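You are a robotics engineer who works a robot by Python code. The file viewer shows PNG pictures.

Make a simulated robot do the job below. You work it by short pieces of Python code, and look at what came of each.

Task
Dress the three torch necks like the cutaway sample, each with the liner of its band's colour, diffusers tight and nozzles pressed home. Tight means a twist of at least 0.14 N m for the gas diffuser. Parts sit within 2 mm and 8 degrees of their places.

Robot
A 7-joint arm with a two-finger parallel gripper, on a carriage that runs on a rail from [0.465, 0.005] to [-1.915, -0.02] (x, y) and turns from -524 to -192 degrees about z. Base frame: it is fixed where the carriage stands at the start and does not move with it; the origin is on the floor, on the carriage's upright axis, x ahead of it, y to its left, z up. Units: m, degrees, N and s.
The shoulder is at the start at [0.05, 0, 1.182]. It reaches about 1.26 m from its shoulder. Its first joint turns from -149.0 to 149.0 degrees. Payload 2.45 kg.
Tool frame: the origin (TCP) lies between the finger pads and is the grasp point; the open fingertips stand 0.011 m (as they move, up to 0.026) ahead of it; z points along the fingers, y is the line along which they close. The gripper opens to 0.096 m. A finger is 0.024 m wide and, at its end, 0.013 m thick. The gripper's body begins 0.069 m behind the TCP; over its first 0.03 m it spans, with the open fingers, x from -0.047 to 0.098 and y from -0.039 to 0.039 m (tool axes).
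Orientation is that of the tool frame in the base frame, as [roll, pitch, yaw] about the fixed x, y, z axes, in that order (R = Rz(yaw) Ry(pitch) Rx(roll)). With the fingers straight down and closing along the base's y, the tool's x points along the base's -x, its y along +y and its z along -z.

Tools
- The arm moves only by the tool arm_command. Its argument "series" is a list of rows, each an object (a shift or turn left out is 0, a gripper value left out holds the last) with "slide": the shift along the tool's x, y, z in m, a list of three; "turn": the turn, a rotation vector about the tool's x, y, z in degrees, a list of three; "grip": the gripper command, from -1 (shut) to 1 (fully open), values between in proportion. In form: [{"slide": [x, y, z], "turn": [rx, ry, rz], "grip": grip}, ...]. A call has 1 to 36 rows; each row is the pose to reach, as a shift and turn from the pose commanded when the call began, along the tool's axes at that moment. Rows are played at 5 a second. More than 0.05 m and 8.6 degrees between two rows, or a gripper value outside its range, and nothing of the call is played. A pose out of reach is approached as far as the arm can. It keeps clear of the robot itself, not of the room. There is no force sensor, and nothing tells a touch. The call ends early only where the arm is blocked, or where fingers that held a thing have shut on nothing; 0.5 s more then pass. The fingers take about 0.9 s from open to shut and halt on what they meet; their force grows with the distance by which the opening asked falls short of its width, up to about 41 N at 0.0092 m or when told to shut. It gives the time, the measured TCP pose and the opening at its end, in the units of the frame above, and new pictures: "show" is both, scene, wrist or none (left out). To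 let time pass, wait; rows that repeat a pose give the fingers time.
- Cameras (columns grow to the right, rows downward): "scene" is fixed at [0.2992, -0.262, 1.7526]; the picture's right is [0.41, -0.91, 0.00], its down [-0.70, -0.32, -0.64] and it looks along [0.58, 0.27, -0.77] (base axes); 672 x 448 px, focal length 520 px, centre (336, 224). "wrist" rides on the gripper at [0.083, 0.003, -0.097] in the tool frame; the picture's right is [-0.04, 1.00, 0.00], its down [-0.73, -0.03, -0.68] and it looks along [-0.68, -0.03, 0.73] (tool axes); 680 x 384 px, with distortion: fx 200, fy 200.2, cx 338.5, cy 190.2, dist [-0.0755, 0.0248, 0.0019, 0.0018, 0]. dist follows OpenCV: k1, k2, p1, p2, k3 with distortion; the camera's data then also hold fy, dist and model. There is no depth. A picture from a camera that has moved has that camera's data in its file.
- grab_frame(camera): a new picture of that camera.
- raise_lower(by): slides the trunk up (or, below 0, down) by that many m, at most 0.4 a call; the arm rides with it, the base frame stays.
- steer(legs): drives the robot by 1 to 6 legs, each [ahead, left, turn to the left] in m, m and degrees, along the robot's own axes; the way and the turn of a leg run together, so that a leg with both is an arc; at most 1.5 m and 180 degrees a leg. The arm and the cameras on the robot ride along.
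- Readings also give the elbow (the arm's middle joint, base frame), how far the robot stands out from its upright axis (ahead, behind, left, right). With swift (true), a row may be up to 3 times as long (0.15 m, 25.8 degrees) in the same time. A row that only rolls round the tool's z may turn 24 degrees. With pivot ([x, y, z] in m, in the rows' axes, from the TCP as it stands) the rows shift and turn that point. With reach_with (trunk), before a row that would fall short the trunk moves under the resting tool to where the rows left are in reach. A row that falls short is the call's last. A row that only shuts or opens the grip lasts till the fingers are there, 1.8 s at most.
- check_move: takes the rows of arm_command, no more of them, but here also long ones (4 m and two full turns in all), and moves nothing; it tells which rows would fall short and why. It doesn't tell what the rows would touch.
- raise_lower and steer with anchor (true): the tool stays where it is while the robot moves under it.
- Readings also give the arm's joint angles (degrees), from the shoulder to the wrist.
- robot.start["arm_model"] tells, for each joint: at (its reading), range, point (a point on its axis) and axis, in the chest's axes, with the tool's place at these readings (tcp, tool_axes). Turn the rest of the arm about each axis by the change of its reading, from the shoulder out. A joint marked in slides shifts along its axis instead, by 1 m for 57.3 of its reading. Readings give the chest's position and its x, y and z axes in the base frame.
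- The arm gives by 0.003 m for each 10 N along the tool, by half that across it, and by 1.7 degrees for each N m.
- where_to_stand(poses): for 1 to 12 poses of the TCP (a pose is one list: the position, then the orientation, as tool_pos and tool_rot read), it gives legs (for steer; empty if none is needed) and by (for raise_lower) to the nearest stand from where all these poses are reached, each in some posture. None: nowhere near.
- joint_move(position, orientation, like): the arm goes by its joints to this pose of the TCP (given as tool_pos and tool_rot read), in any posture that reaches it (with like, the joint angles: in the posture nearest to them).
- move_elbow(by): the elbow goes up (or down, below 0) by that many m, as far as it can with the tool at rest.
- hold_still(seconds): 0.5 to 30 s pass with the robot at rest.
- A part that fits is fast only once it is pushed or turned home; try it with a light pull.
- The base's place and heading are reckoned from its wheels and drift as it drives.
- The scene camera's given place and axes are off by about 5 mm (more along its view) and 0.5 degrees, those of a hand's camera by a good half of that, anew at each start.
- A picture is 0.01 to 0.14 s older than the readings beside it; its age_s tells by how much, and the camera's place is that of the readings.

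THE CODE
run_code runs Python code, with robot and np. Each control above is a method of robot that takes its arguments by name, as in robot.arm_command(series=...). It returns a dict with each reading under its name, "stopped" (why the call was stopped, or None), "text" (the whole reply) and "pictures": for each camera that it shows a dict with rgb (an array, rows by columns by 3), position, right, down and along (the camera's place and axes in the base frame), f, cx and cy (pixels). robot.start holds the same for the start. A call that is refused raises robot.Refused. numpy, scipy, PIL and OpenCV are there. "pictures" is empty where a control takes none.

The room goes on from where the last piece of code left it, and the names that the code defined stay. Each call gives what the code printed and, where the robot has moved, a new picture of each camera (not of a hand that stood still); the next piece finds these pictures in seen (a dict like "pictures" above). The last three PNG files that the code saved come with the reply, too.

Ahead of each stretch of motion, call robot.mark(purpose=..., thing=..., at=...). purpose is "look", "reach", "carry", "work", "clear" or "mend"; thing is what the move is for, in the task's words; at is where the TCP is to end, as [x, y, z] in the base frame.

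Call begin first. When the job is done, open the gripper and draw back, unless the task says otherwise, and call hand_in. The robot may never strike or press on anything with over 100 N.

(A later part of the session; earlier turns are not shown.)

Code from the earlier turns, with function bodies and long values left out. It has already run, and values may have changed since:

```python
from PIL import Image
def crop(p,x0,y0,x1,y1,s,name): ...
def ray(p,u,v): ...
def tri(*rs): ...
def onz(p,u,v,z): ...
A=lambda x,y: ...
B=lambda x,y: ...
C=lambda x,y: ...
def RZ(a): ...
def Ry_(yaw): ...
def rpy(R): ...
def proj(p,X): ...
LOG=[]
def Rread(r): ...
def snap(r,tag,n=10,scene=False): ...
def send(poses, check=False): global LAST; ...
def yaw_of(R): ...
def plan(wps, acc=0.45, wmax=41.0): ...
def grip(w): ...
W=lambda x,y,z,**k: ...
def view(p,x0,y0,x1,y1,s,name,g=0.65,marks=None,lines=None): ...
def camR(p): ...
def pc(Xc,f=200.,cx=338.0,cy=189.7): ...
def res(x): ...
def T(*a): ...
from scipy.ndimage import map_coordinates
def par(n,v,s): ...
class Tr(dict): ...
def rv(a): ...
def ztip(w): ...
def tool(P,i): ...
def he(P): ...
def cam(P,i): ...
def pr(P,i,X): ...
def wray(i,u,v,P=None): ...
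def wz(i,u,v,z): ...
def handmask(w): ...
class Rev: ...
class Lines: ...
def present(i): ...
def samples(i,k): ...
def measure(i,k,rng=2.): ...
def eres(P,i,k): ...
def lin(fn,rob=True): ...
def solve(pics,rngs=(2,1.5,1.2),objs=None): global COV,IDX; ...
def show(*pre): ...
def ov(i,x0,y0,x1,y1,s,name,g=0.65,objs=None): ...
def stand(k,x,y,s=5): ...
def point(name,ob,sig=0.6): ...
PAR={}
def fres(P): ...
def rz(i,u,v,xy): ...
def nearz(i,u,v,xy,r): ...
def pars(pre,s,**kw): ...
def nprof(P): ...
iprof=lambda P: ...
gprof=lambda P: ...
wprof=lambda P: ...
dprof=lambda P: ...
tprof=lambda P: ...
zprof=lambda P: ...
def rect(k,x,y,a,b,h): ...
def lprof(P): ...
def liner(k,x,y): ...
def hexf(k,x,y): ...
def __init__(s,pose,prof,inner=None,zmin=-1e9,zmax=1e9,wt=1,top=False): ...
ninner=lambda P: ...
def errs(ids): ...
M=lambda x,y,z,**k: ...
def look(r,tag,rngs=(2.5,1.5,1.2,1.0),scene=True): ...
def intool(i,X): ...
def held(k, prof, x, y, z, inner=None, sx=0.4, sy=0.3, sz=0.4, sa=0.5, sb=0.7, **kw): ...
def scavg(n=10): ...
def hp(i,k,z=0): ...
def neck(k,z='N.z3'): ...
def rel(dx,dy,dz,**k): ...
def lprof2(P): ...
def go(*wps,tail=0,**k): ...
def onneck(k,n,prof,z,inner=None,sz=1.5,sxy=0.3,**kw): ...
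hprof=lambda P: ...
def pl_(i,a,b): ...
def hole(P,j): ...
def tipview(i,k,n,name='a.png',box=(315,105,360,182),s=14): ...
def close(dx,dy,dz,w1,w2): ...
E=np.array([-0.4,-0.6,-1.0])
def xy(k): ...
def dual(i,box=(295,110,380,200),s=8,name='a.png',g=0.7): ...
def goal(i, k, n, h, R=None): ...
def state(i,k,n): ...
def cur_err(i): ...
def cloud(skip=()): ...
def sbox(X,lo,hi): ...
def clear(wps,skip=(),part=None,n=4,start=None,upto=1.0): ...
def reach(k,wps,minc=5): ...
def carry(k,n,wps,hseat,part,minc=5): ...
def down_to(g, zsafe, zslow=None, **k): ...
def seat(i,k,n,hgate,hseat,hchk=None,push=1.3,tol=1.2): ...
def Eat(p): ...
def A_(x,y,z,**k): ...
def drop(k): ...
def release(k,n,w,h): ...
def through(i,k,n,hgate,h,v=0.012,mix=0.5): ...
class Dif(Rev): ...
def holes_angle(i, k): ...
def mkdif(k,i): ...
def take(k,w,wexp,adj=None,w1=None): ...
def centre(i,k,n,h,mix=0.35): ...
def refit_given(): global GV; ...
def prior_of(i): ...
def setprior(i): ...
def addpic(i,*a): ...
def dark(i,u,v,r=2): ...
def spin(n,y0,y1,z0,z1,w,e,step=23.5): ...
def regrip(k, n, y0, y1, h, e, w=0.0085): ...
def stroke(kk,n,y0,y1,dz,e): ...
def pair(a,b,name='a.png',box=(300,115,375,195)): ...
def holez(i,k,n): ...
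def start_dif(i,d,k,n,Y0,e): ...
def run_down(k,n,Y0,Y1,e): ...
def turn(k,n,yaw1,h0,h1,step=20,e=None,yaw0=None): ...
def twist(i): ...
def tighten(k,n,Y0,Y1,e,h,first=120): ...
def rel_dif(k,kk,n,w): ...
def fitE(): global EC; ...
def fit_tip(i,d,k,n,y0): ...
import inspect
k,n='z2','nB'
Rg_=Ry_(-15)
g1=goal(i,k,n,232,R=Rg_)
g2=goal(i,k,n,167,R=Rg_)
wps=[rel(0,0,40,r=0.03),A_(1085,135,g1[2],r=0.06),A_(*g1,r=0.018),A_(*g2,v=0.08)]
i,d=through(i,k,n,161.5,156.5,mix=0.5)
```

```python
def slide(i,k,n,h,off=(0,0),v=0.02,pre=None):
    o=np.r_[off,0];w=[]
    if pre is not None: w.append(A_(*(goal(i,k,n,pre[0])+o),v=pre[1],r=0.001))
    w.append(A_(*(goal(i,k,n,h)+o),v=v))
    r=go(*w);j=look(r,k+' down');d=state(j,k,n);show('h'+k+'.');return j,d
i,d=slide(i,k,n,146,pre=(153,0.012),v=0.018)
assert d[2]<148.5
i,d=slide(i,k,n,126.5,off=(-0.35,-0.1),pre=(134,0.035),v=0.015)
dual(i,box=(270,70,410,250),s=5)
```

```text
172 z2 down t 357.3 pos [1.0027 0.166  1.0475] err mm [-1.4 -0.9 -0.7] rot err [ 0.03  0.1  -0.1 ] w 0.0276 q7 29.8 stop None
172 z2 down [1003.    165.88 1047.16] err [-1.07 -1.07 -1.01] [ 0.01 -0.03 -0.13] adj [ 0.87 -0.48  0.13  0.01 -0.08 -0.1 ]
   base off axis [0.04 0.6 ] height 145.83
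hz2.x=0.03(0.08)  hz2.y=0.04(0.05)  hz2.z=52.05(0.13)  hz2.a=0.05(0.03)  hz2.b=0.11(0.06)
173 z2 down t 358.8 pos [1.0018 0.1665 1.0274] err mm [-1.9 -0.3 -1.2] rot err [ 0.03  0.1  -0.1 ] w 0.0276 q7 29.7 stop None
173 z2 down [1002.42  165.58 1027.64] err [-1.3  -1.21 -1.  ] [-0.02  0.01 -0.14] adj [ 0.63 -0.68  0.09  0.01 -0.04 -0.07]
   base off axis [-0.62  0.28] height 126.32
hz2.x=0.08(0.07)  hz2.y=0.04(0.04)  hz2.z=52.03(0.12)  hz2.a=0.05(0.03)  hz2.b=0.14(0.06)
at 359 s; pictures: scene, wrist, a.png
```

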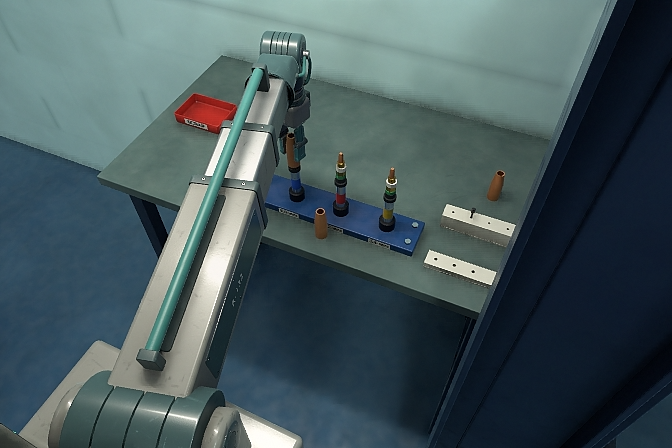

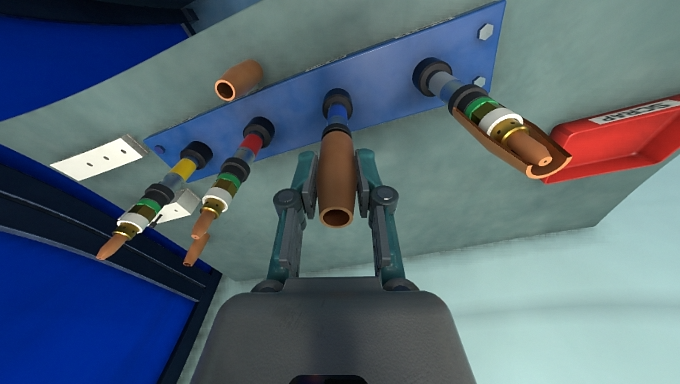

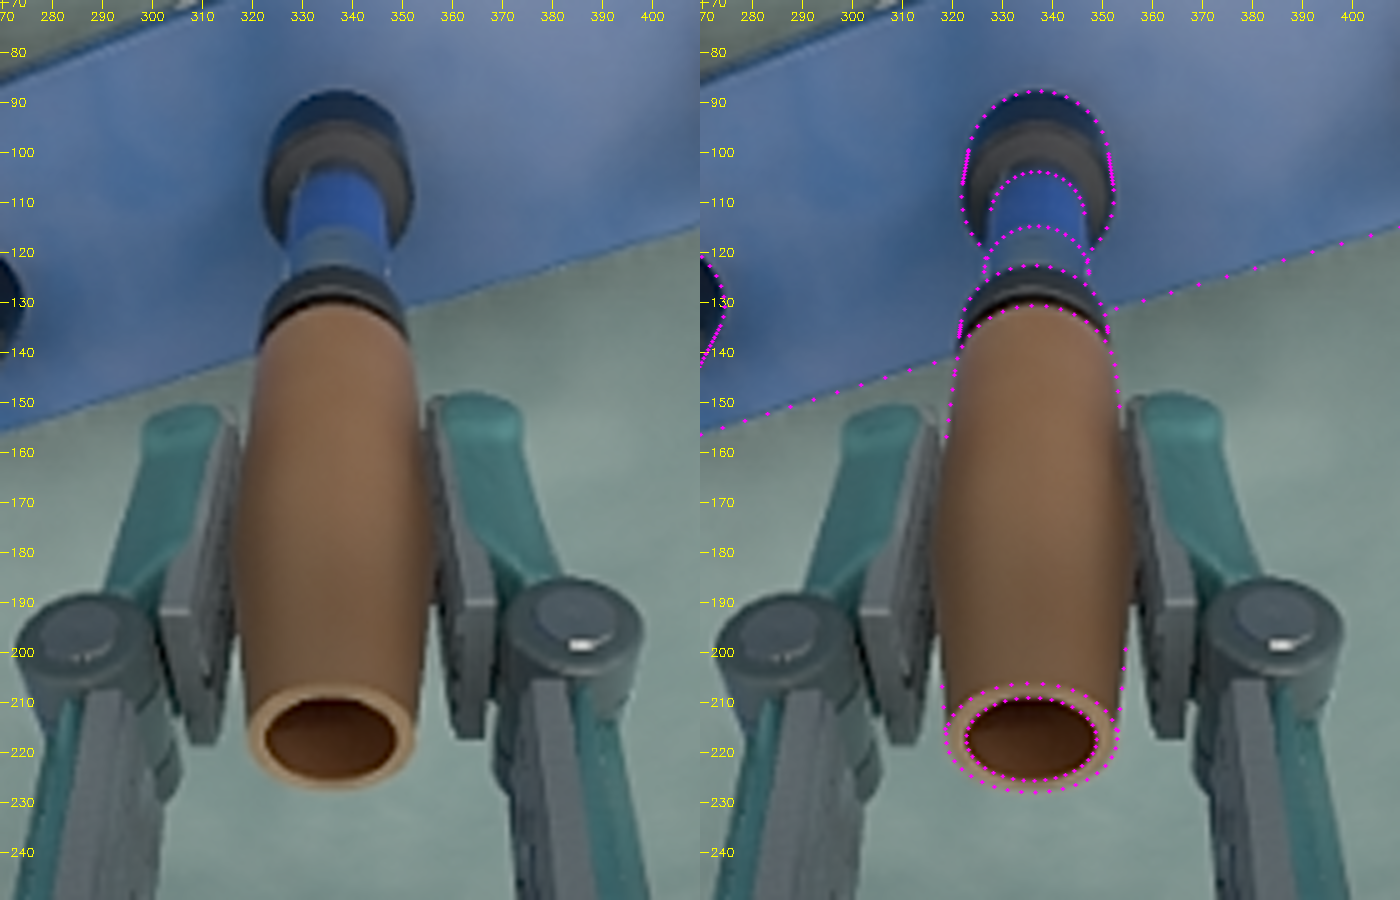

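```python
robot.mark(purpose='work',thing='nozzle',at=[float(x) for x in goal(i,k,n,119)/1e3])
i,d=slide(i,k,n,112.5,off=(-0.2,-0.1),v=0.012)
dual(i,box=(270,70,410,250),s=5);show('I.')
```

```text
174 z2 down t 360.3 pos [1.0019 0.1649 1.0208] err mm [-2.1 -1.9  6.2] rot err [ 0.17 -0.15 -0.1 ] w 0.0276 q7 29.6 stop None
174 z2 down [1002.57  165.27 1021.42] err [-1.4  -1.5   6.81] [ 0.12 -0.11 -0.12] adj [ 0.38 -0.16  0.83  0.03  0.03 -0.01]
   base off axis [-0.41  0.12] height 120.13
hz2.x=0.13(0.07)  hz2.y=0.04(0.04)  hz2.z=52.01(0.12)  hz2.a=0.06(0.03)  hz2.b=0.16(0.05)
I.r0=13.39(0.01)  I.r1=10.96(0.01)  I.ri=8.49(0.02)  I.h0=8.84(0.03)  I.h=21.33(0.03)
at 360 s; pictures: scene, wrist, a.png
```

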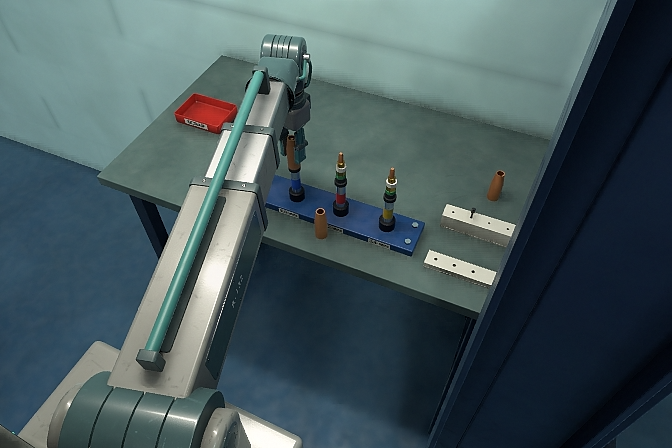

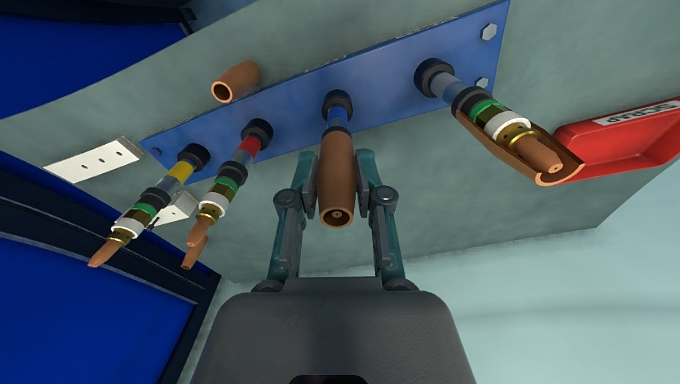

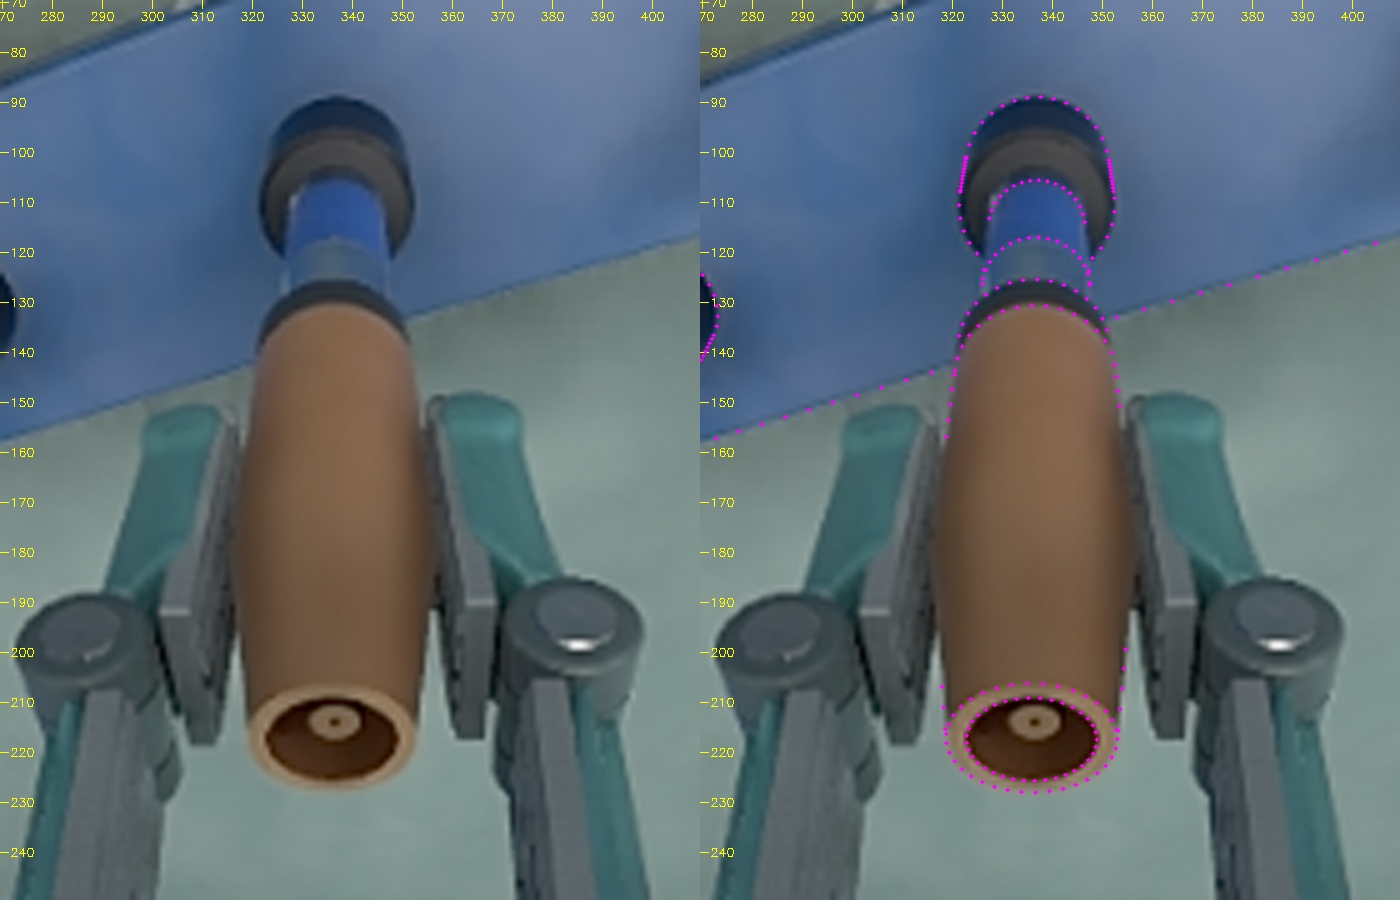

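```python
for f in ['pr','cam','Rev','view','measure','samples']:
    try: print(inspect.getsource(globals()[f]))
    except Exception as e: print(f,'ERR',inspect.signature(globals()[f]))
view(LOG[174],440,80,600,200,8,'a.png')
```

```text
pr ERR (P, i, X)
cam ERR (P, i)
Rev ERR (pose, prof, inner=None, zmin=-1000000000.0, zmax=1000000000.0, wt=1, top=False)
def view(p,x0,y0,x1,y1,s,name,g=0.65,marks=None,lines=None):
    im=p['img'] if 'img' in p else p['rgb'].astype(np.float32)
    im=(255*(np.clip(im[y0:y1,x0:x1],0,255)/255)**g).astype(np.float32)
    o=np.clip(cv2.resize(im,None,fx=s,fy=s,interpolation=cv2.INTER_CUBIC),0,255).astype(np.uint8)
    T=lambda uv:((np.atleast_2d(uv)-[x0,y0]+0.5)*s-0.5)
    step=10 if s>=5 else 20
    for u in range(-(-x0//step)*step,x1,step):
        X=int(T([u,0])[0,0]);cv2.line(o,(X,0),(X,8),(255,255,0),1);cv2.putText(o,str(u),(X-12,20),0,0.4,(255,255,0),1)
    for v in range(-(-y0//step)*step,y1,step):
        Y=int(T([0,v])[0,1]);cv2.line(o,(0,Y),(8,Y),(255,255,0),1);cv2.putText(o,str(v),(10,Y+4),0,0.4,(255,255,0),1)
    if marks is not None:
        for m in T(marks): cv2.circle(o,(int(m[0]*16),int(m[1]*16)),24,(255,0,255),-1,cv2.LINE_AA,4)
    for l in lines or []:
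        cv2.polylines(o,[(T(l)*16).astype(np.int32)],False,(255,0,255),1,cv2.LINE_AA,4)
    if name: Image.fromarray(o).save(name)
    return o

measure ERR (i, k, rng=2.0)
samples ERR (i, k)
at 360 s; pictures: a.png
```

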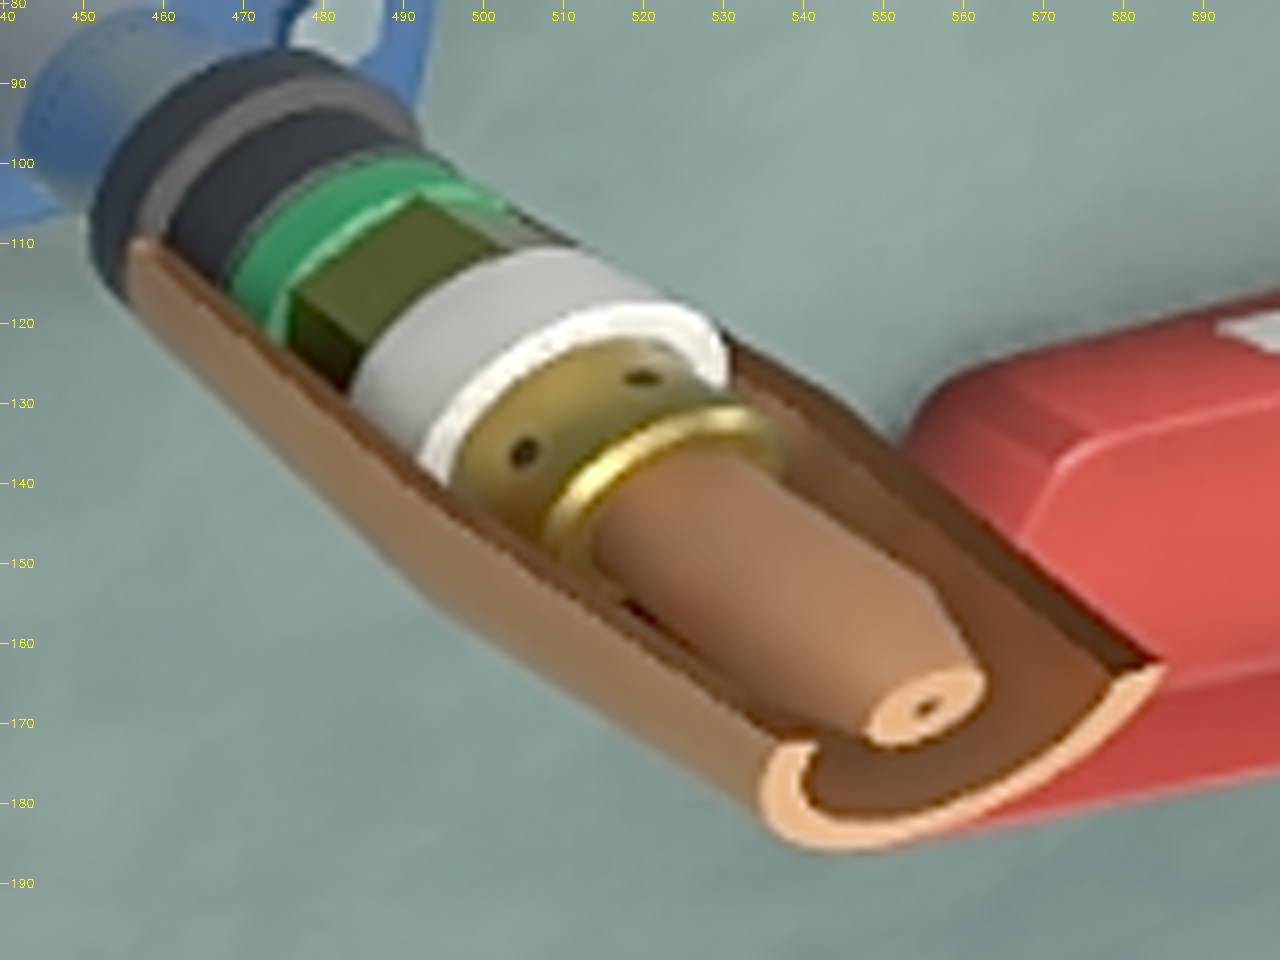

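```python
def ringscore(i,n,z,a0,a1,dx=0,dy=0):
    th=np.radians(np.linspace(a0,a1,80));im=LOG[i]['img'][:,:,0];c=xy(n)+[dx,dy]
    def S_(r):
        uv=pr(PAR,i,np.c_[c[0]+r*np.cos(th),c[1]+r*np.sin(th),PAR['zt']+z+0*th]);return map_coordinates(im,[uv[:,1],uv[:,0]],order=1).mean()
    return np.mean([S_(r) for r in np.linspace(7.28,9.56,7)])
for j in (167,170,171,172,173,174):
    zs=np.arange(194,203,0.1);s_=[ringscore(j,'nS',z,-70,70) for z in zs];print(j,zs[np.argmax(s_)].round(1),max(s_).round(0))
th=np.radians(np.linspace(-90,90,50));c=xy('nS')
ls=[pr(PAR,174,np.c_[c[0]+r*np.cos(th),c[1]+r*np.sin(th),PAR['zt']+z+0*th]) for r,z in ((9.56,198),(7.28,198),(13.65,120))]
view(LOG[174],440,80,600,200,8,'a.png',lines=ls,marks=pr(PAR,174,np.array([[*c,PAR['zt']+z] for z in(194,195,196,197)])));
```

```text
167 197.9 188.0
170 197.9 190.0
171 197.9 188.0
172 197.8 193.0
173 198.0 201.0
174 198.0 200.0
at 360 s; pictures: a.png
```

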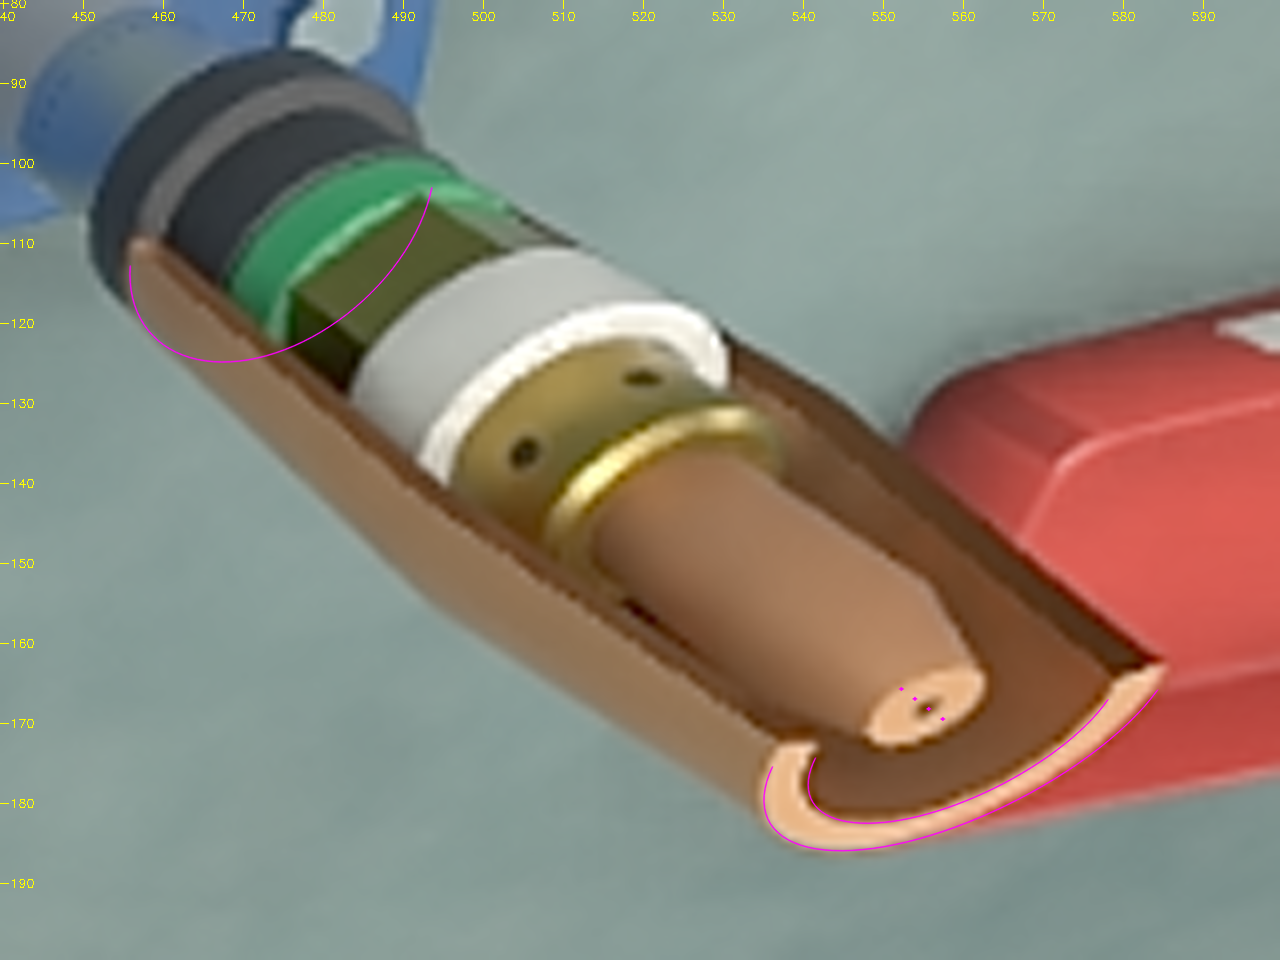

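```python
i,d=slide(i,k,n,122.6,off=(-0.3,0.0),v=0.02)
dual(i,box=(270,70,410,250),s=5)
```

```text
175 z2 down t 361.2 pos [1.0019 0.1649 1.0206] err mm [-1.9 -1.8 -4.1] rot err [ 0.17 -0.15 -0.1 ] w 0.0276 q7 29.7 stop None
175 z2 down [1002.55  165.25 1021.29] err [-1.24 -1.5  -3.4 ] [ 0.17 -0.19 -0.1 ] adj [ 0.34 -0.2   0.88  0.07 -0.03  0.  ]
   base off axis [-0.39  0.15] height 120.02
hz2.x=0.16(0.07)  hz2.y=0.04(0.04)  hz2.z=51.99(0.12)  hz2.a=0.07(0.02)  hz2.b=0.18(0.05)
at 361 s; pictures: scene, wrist, a.png
```

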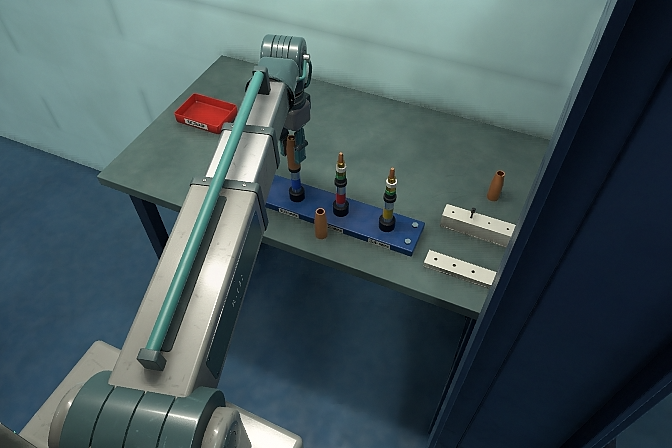

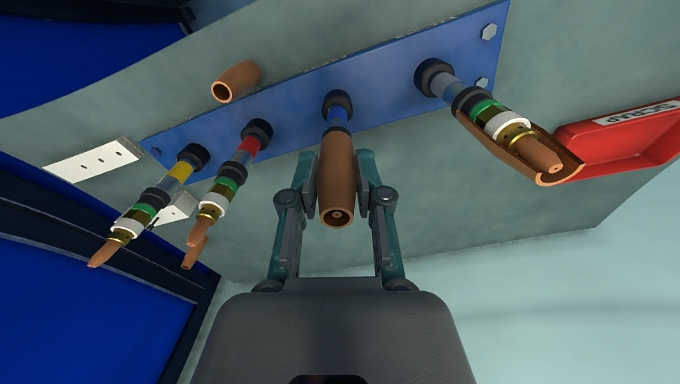

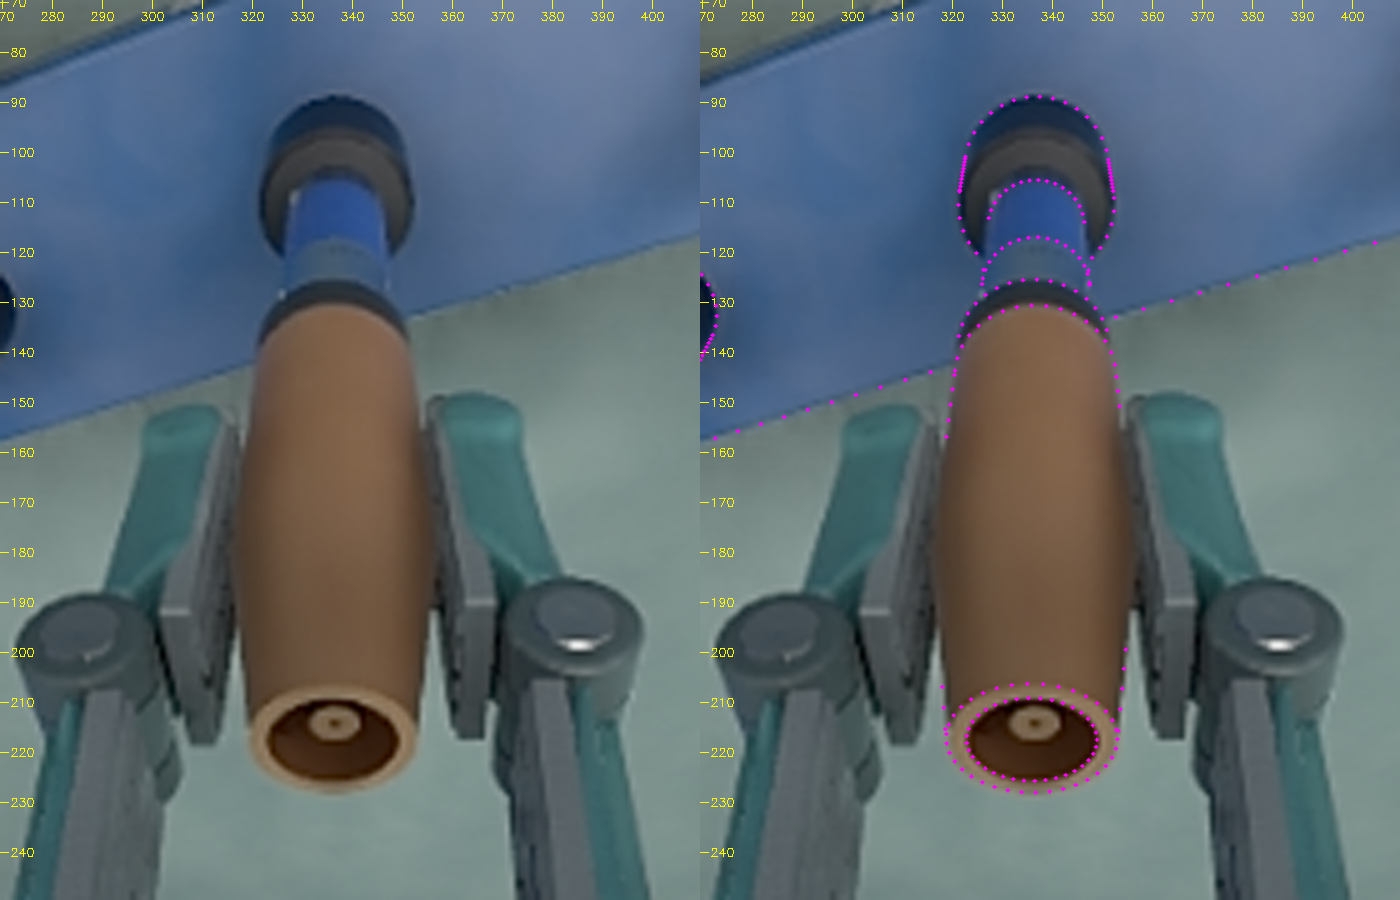

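```python
i=release(k,n,0.047,120)
x,y=xy('z1');zt=PAR['zt']
wps=[rel(0,0,64,yaw=15,r=0.012),A_(x-2,y+1,1088,yaw=55,w=0.044,r=0.035),A_(x,y,1005,yaw=74,r=0.01),A_(x,y,zt+54,v=0.08)]
print(clear(wps,skip=['z1'],n=12))
dual(i,box=(270,70,410,250),s=5)
```

```text
176 rel z2 t 361.9 pos [1.0031 0.1656 1.0235] err mm [-0.7 -1.1 -1.2] rot err [ 0.17 -0.15 -0.1 ] w 0.0467 q7 29.7 stop None
sz2.x=-0.54(0.11)  sz2.y=0.17(0.06)  sz2.z=120.45(0.13)
rows 19 clearance [(('knuckle', 'sz2'), (0.2, [1003.0, 166.0, 1028.0])), (('wrist', 'st2'), (6.8, [940.0, 75.0, 903.0])), (('finger', 'pl'), (7.3, [940.0, 75.0, 903.0])), (('knuckle', 'st1'), (7.5, [1003.0, 166.0, 1028.0])), (('body', 'sw1'), (8.9, [940.0, 75.0, 911.0])), (('finger', 'sz2'), (9.2, [1003.0, 166.0, 1043.0])), (('body', 'sd2'), (9.3, [940.0, 75.0, 903.0])), (('knuckle', 'si1'), (11.7, [940.0, 75.0, 931.0])), (('finger', 'sw2'), (11.9, [1003.0, 166.0, 1037.0])), (('wrist', 'sd2'), (12.4, [940.0, 75.0, 903.0])), (('finger', 'sd1'), (13.0, [1003.0, 166.0, 1028.0])), (('finger', 'nR'), (13.7, [940.0, 75.0, 916.0]))]
0.2
at 362 s; pictures: scene, wrist, a.png
```

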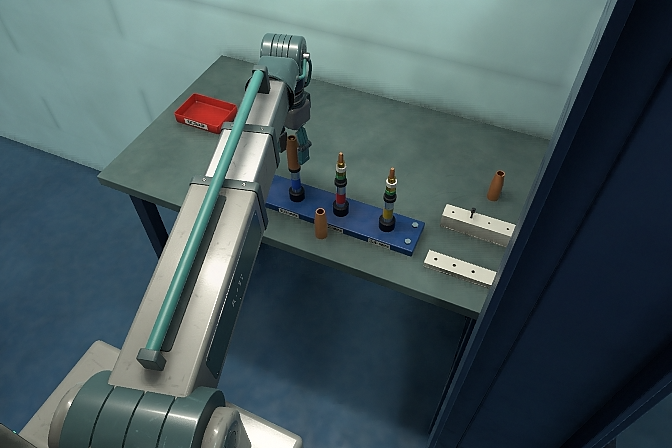

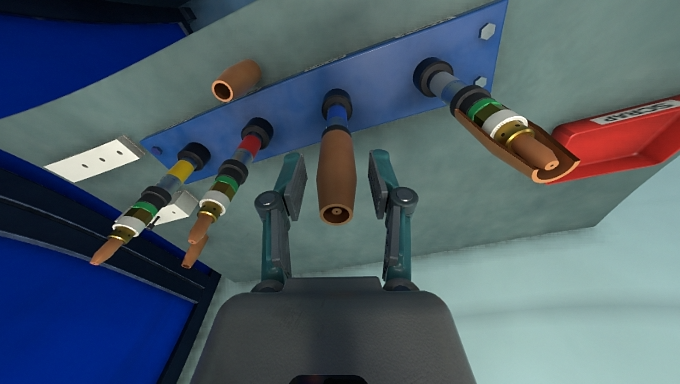

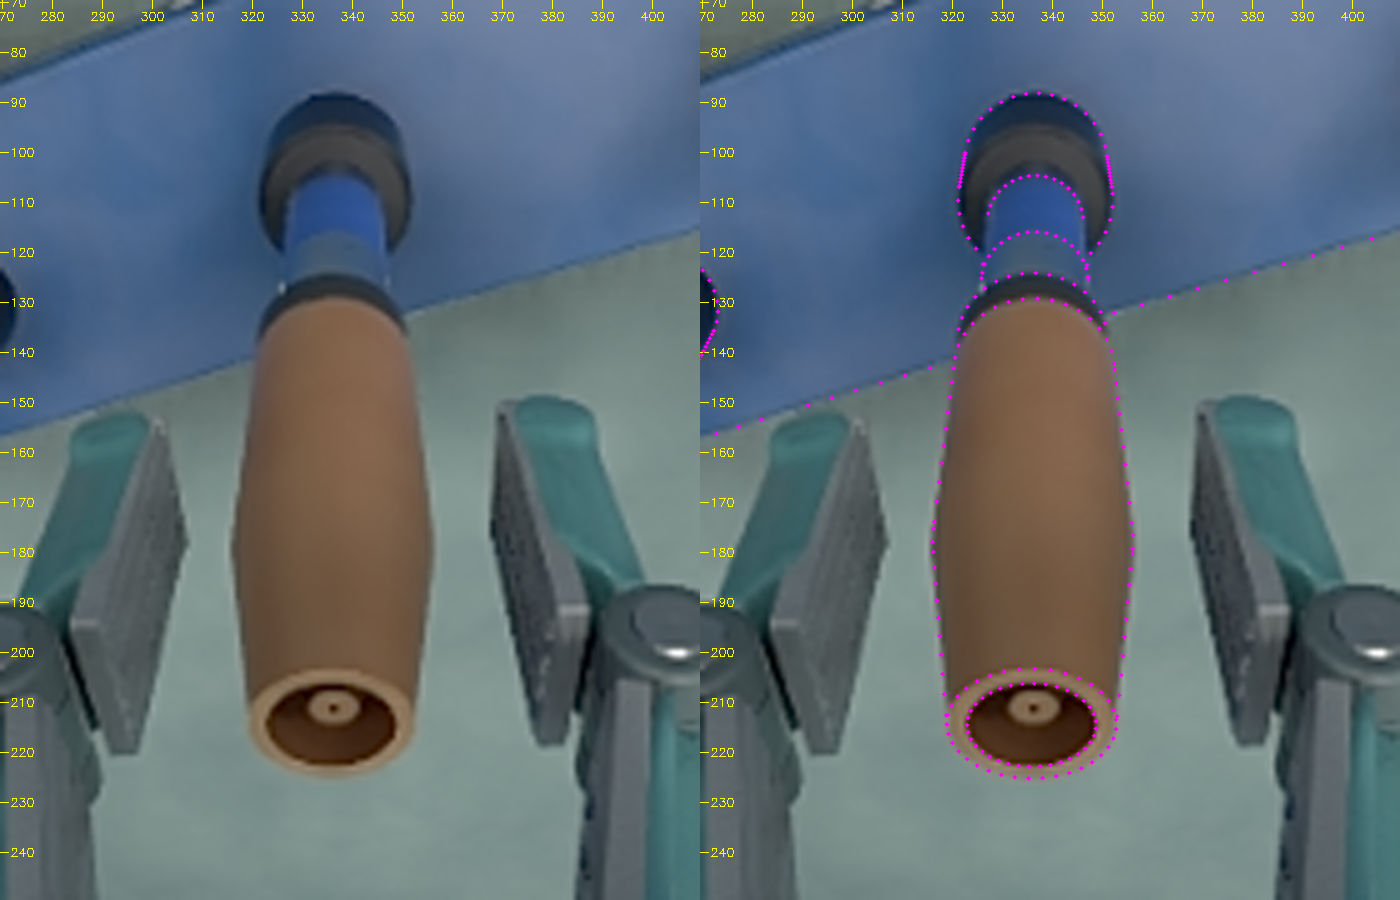

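```python
cands=[]
for j,L_ in enumerate(LOG):
    if 'scene' not in L_: continue
    s_=L_['scene'];v_=L_['tp']-np.array(s_['position']);az=np.degrees(np.arctan2(v_[1],v_[0]))
    my=-L_['tR'][:,1];a=np.degrees(np.arctan2(my[1],my[0]))
    cands.append((abs((a-(az-90)+180)%360-180),j,L_['tag'],round(az),L_['tp'].round(3)))
cands.sort(key=lambda c:c[0]);print(*cands[:14],sep='\n')
def sproj(s_,X):
    d=np.atleast_2d(X)-np.array(s_['position']);z=d@np.array(s_['along'])
    return np.c_[s_['cx']+s_['f']*(d@np.array(s_['right']))/z,s_['cy']+s_['f']*(d@np.array(s_['down']))/z]
tl=[]
for _,j,*_r in [cands[0],cands[5]]:
    L_=LOG[j];s_=L_['scene'];c=sproj(s_,L_['tp'])[0].astype(int)
    ls=[sproj(s_,L_['tp']+np.array([[0,y_,-69],[0,y_,-145]])@L_['tR'].T/1e3) for y_ in (0,-57)]
    y0=max(0,c[1]-90);tl.append(view(s_,c[0]-35,y0,c[0]+65,y0+110,7,None,lines=ls))
Image.fromarray(np.hstack(tl)).save('a.png')
```

```text
(np.float64(0.018047074375147076), 27, 'grip linB', 0, array([ 1.088, -0.259,  0.934]))
(np.float64(0.11273653730984279), 26, 'at linB', 0, array([ 1.087, -0.261,  0.933]))
(np.float64(1.5098209273641032), 148, 'at t3', -2, array([ 1.019, -0.284,  0.884]))
(np.float64(1.5098209273641032), 149, 'grip t3', -2, array([ 1.019, -0.284,  0.884]))
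(np.float64(2.6402862446694826), 19, 'at linR', -3, array([ 1.087, -0.301,  0.935]))
(np.float64(2.890450707859202), 20, 'grip linR', -3, array([ 1.089, -0.299,  0.934]))
(np.float64(3.4722168847087005), 127, 'd1____ tighten', 31, array([1.004, 0.166, 1.03 ]))
(np.float64(3.5107243863918143), 84, 'd3___ turn', 16, array([ 1.005, -0.054,  1.032]))
(np.float64(5.916666886825567), 4, 'over linY', 6, array([ 1.106, -0.183,  0.963]))
(np.float64(6.3161712622683694), 5, 'at linY', 6, array([ 1.087, -0.179,  0.932]))
(np.float64(6.316929573176452), 6, 'grip linY', 6, array([ 1.087, -0.179,  0.932]))
(np.float64(7.917314930721176), 109, 'd2____ tighten', 24, array([1.004, 0.058, 1.031]))
(np.float64(9.425967039094331), 128, 'd1 tight', 31, array([1.004, 0.165, 1.03 ]))
(np.float64(9.802508534357656), 0, 'start', 10, array([ 0.51 , -0.225,  1.207]))
at 362 s; pictures: a.png
```

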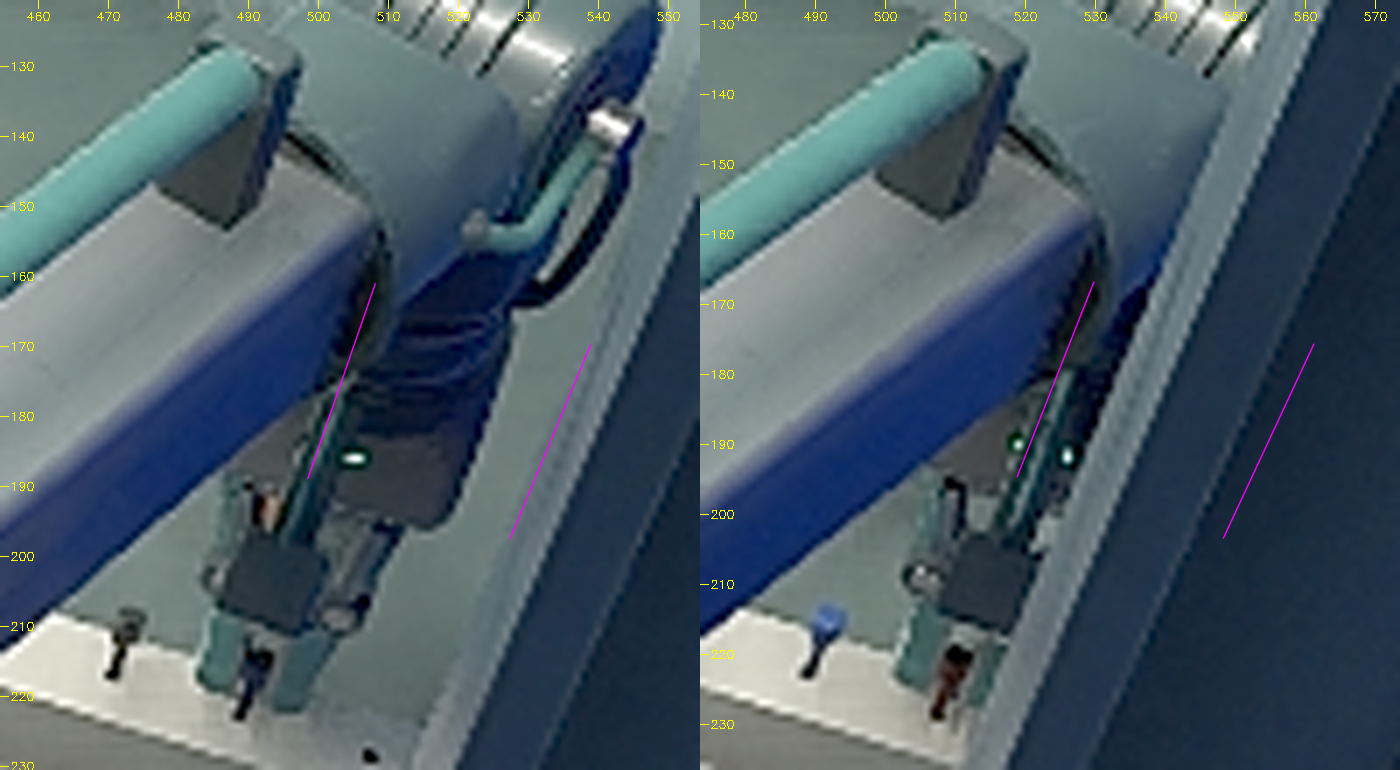

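```python
i,X=reach('z1',wps,minc=0)
dual(i,box=(270,90,410,250),s=5)
```

```text
rows 19 clearance [(('knuckle', 'sz2'), (0.2, [1003.0, 166.0, 1028.0])), (('wrist', 'st2'), (6.8, [940.0, 75.0, 903.0])), (('finger', 'pl'), (7.3, [940.0, 75.0, 903.0])), (('knuckle', 'st1'), (7.5, [1003.0, 166.0, 1028.0]))]
177 at z1 t 366.5 pos [0.9403 0.0737 0.9022] err mm [-0.  -1.4 -1.7] rot err [-0.29  0.08 -0.2 ] w 0.0438 q7 -66.5 stop None
177 at z1 [940.43  73.55 902.01] err [ 0.09 -1.59 -1.89] [-0.34  0.13 -0.19] adj [-1.82 -0.08  0.05 -0.06 -0.   -0.  ]
   part in tool [-0.09  1.44 52.7 ]
at 367 s; pictures: scene, wrist, a.png
```

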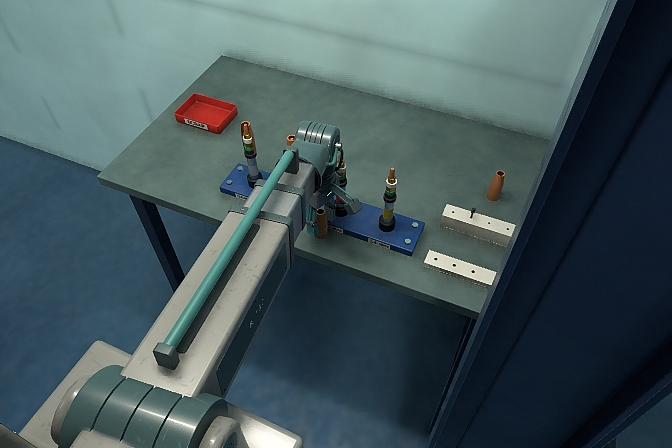

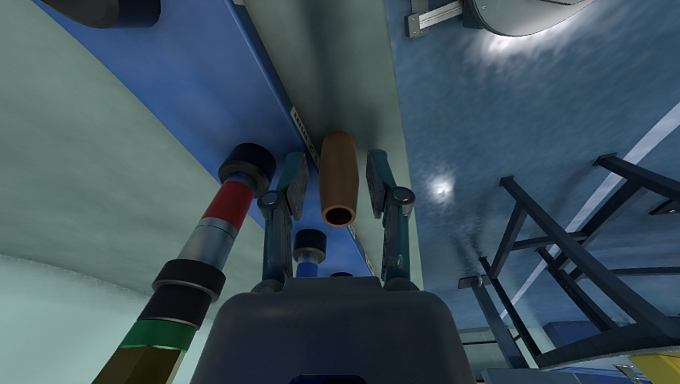

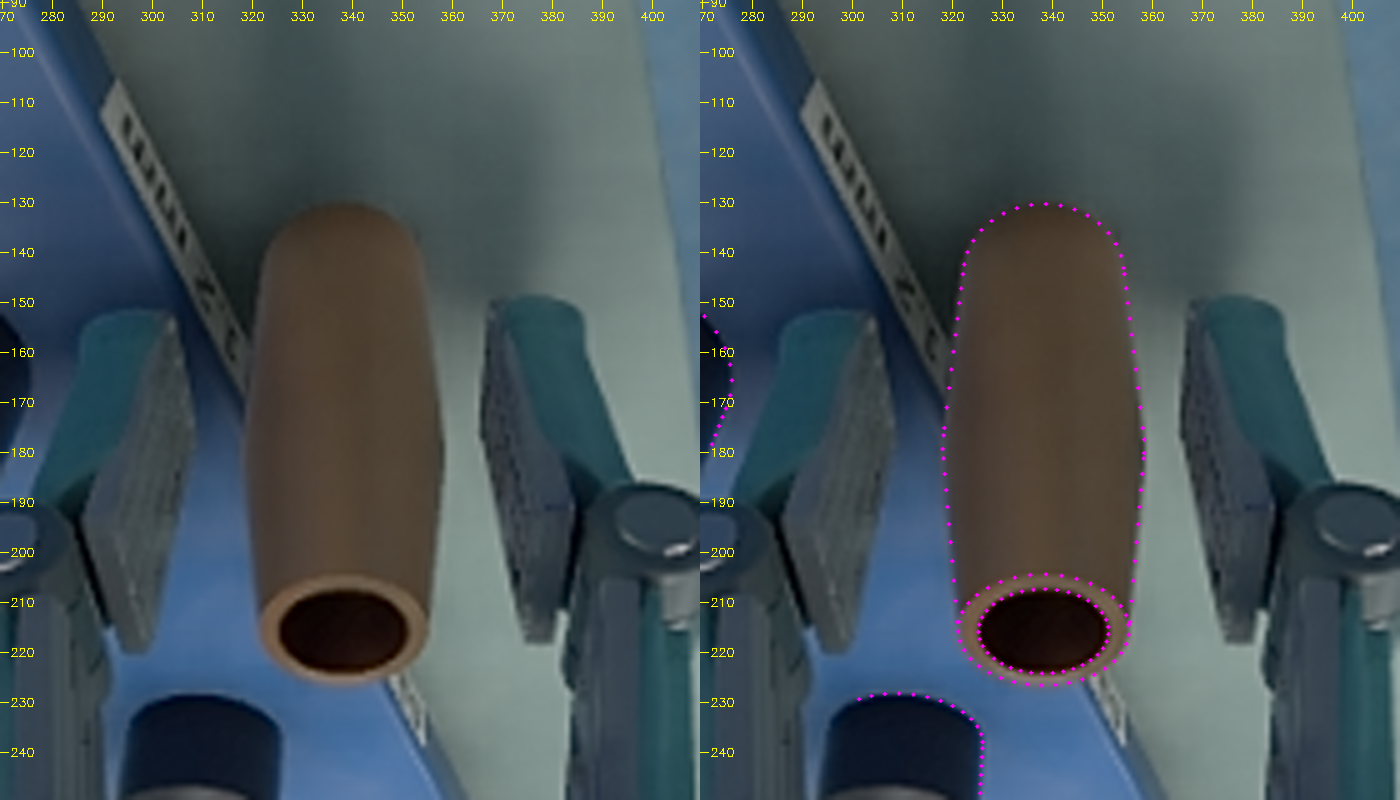

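```python
i=take('z1',0.015,27.4,adj=(-1.2,0.35,0),w1=0.034)
dual(i,box=(270,90,410,250),s=5)
k,n='z1','nR';Rg_=Ry_(50)
g1=goal(i,k,n,222,R=Rg_);g2=goal(i,k,n,167,R=Rg_)
wps=[rel(-2,0,125,r=0.01),rel(-2,0,g1[2]-902,yaw=66,r=0.035),A_(*g1,yaw=50,r=0.016),A_(*g2,v=0.08)]
print(clear(wps,skip=[k],part=(13.7,53,13.8),n=10))
for p_,R_,w_ in plan(wps): print((p_*1e3+E).round(0),round(yaw_of(R_)),round(p_[2]*1e3-1-52.7-PAR['zt']))
```

```text
178 grip z1 t 367.4 pos [0.9374 0.0729 0.902 ] err mm [-1.7 -2.6 -1.9] rot err [-0.29  0.08 -0.2 ] w 0.0277 q7 -66.5 stop None
178 grip z1 [938.09  73.77 902.88] err [-1.05 -1.72 -1.02] [-0.3   0.09 -0.2 ] adj [-0.32  0.33  0.5  -0.02  0.05 -0.04]
hz1.x=-0.15(0.28)  hz1.y=-0.07(0.11)  hz1.z=53.52(0.12)  hz1.a=0.36(0.08)  hz1.b=-0.03(0.20)
before [-0.4927 -0.8382 53.5172] width 0.0277
rows 12 clearance [(('part', 'st2'), (-12.0, [1005.0, 56.0, 1070.0])), (('part', 'sd2'), (-4.6, [1005.0, 56.0, 1070.0])), (('part', 'sw1'), (6.0, [1005.0, 56.0, 1070.0])), (('wrist', 'st2'), (8.1, [939.0, 75.0, 907.0])), (('part', 'pl'), (8.1, [939.0, 75.0, 907.0])), (('part', 'slR'), (8.6, [1005.0, 56.0, 1070.0])), (('finger', 'st2'), (9.8, [1005.0, 56.0, 1070.0])), (('body', 'sw1'), (10.2, [939.0, 75.0, 907.0])), (('finger', 'pl'), (11.2, [939.0, 75.0, 907.0])), (('body', 'sd2'), (11.8, [939.0, 75.0, 907.0]))]
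-12.0
[939.  75. 911.] 74 9
[938.  75. 935.] 74 33
[938.  75. 974.] 74 72
[ 937.   75. 1017.] 74 115
[ 937.   75. 1061.] 71 159
[ 938.   74. 1104.] 67 202
[ 962.   68. 1125.] 60 223
[ 994.   59. 1124.] 52 222
[1005.   56. 1108.] 50 206
[1005.   56. 1093.] 50 191
[1005.   56. 1078.] 50 176
[1005.   56. 1070.] 50 168
at 367 s; pictures: scene, wrist, a.png
```

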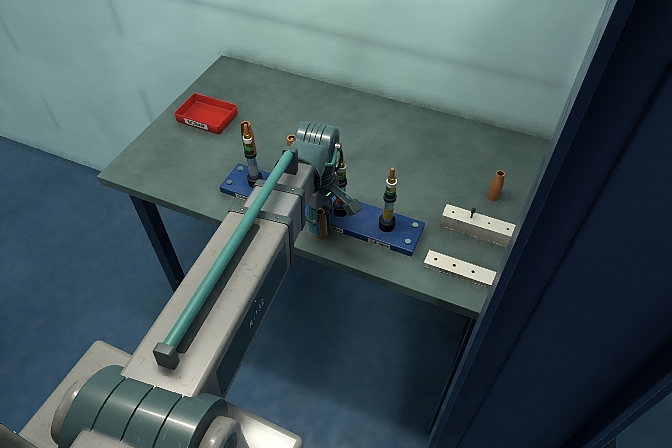

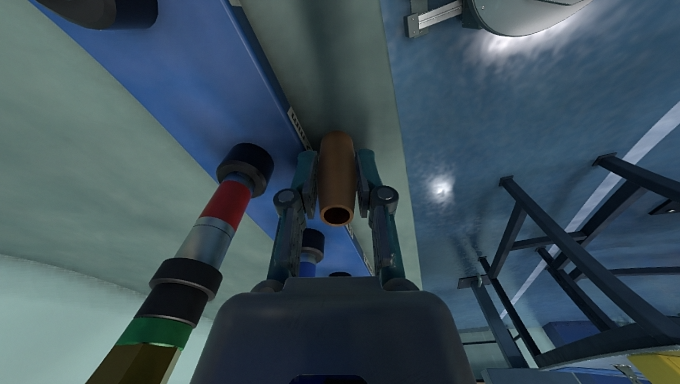

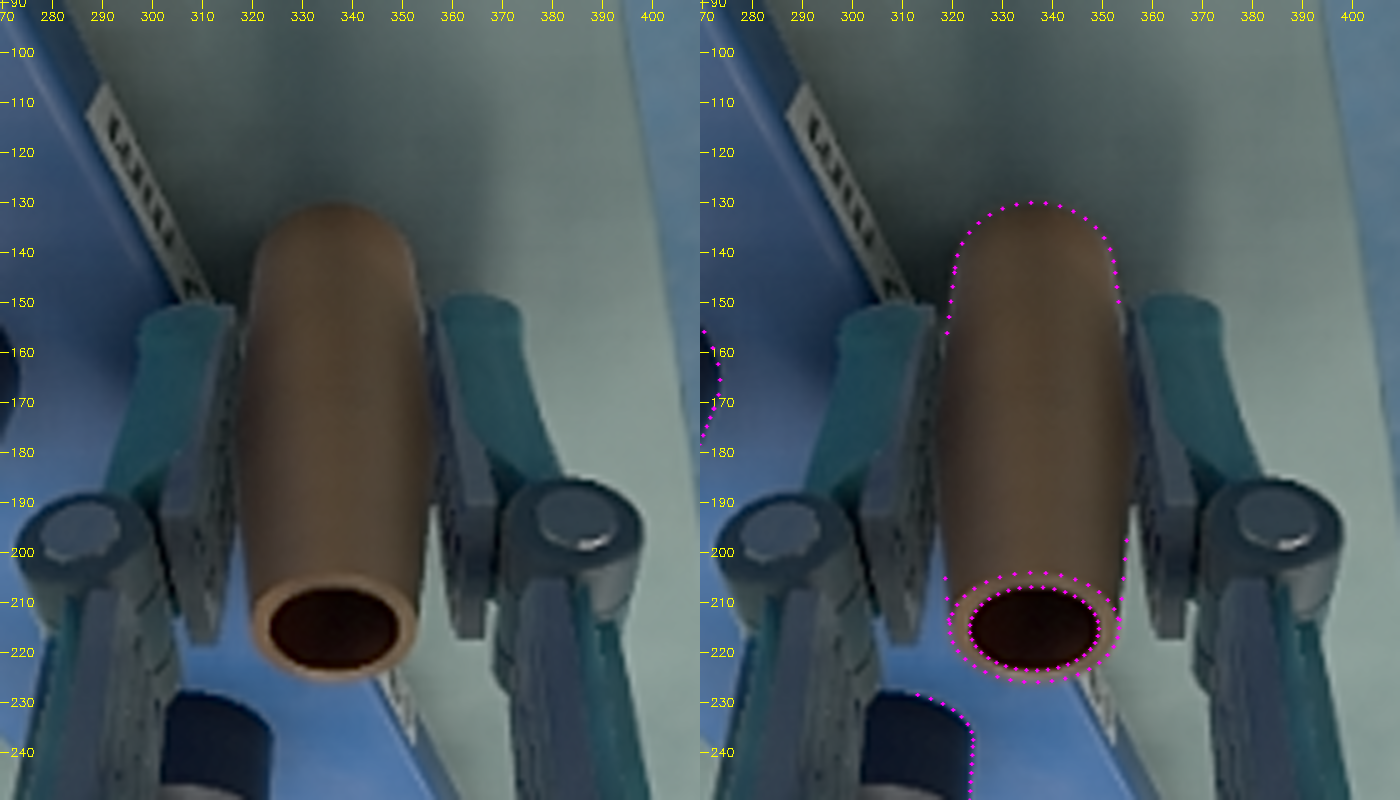

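```python
g1=goal(i,k,n,228,R=Rg_)
wps=[rel(-2,0,125,r=0.01),rel(-2,0,g1[2]-902,yaw=66,r=0.035),A_(*g1,yaw=50,r=0.016),A_(*g2,v=0.08)]
i,d=carry(k,n,wps,120,(13.7,53.5,13.8))
dual(i,box=(270,70,410,250),s=5);show('sw1','si1','sd2','sg1')
```

```text
rows 12 clearance [(('part', 'pl'), (8.1, [939.0, 75.0, 907.0])), (('finger', 'pl'), (11.6, [939.0, 75.0, 907.0]))]
179 z1 gate t 370.4 pos [1.0046 0.0558 1.0722] err mm [-0.5 -1.2  1.4] rot err [ 0.   0.  -0.1] w 0.0277 q7 -45.1 stop None
179 z1 gate [1004.07   55.28 1071.29] err [-1.07 -1.73  0.54] [-0.03 -0.05 -0.1 ] adj [-0.85  0.36  0.08  0.03 -0.02  0.01]
hz1.x=-0.08(0.11)  hz1.y=-0.08(0.07)  hz1.z=53.48(0.12)  hz1.a=0.37(0.05)  hz1.b=-0.01(0.08)
   base off axis [ 0.13 -0.13] height 168.49
sw1.x=0.14(0.03)  sw1.y=-0.27(0.03)  sw1.z=151.13(0.08)
si1.x=-0.27(0.01)  si1.y=0.29(0.01)  si1.z=110.22(0.03)
sd2.x=0.03(0.02)  sd2.y=0.10(0.02)  sd2.z=139.33(0.04)  sd2.ang=48.15(0.43)
sg1.x=0.29(0.02)  sg1.y=-0.01(0.02)  sg1.z=131.52(0.05)
at 370 s; pictures: scene, wrist, a.png
```

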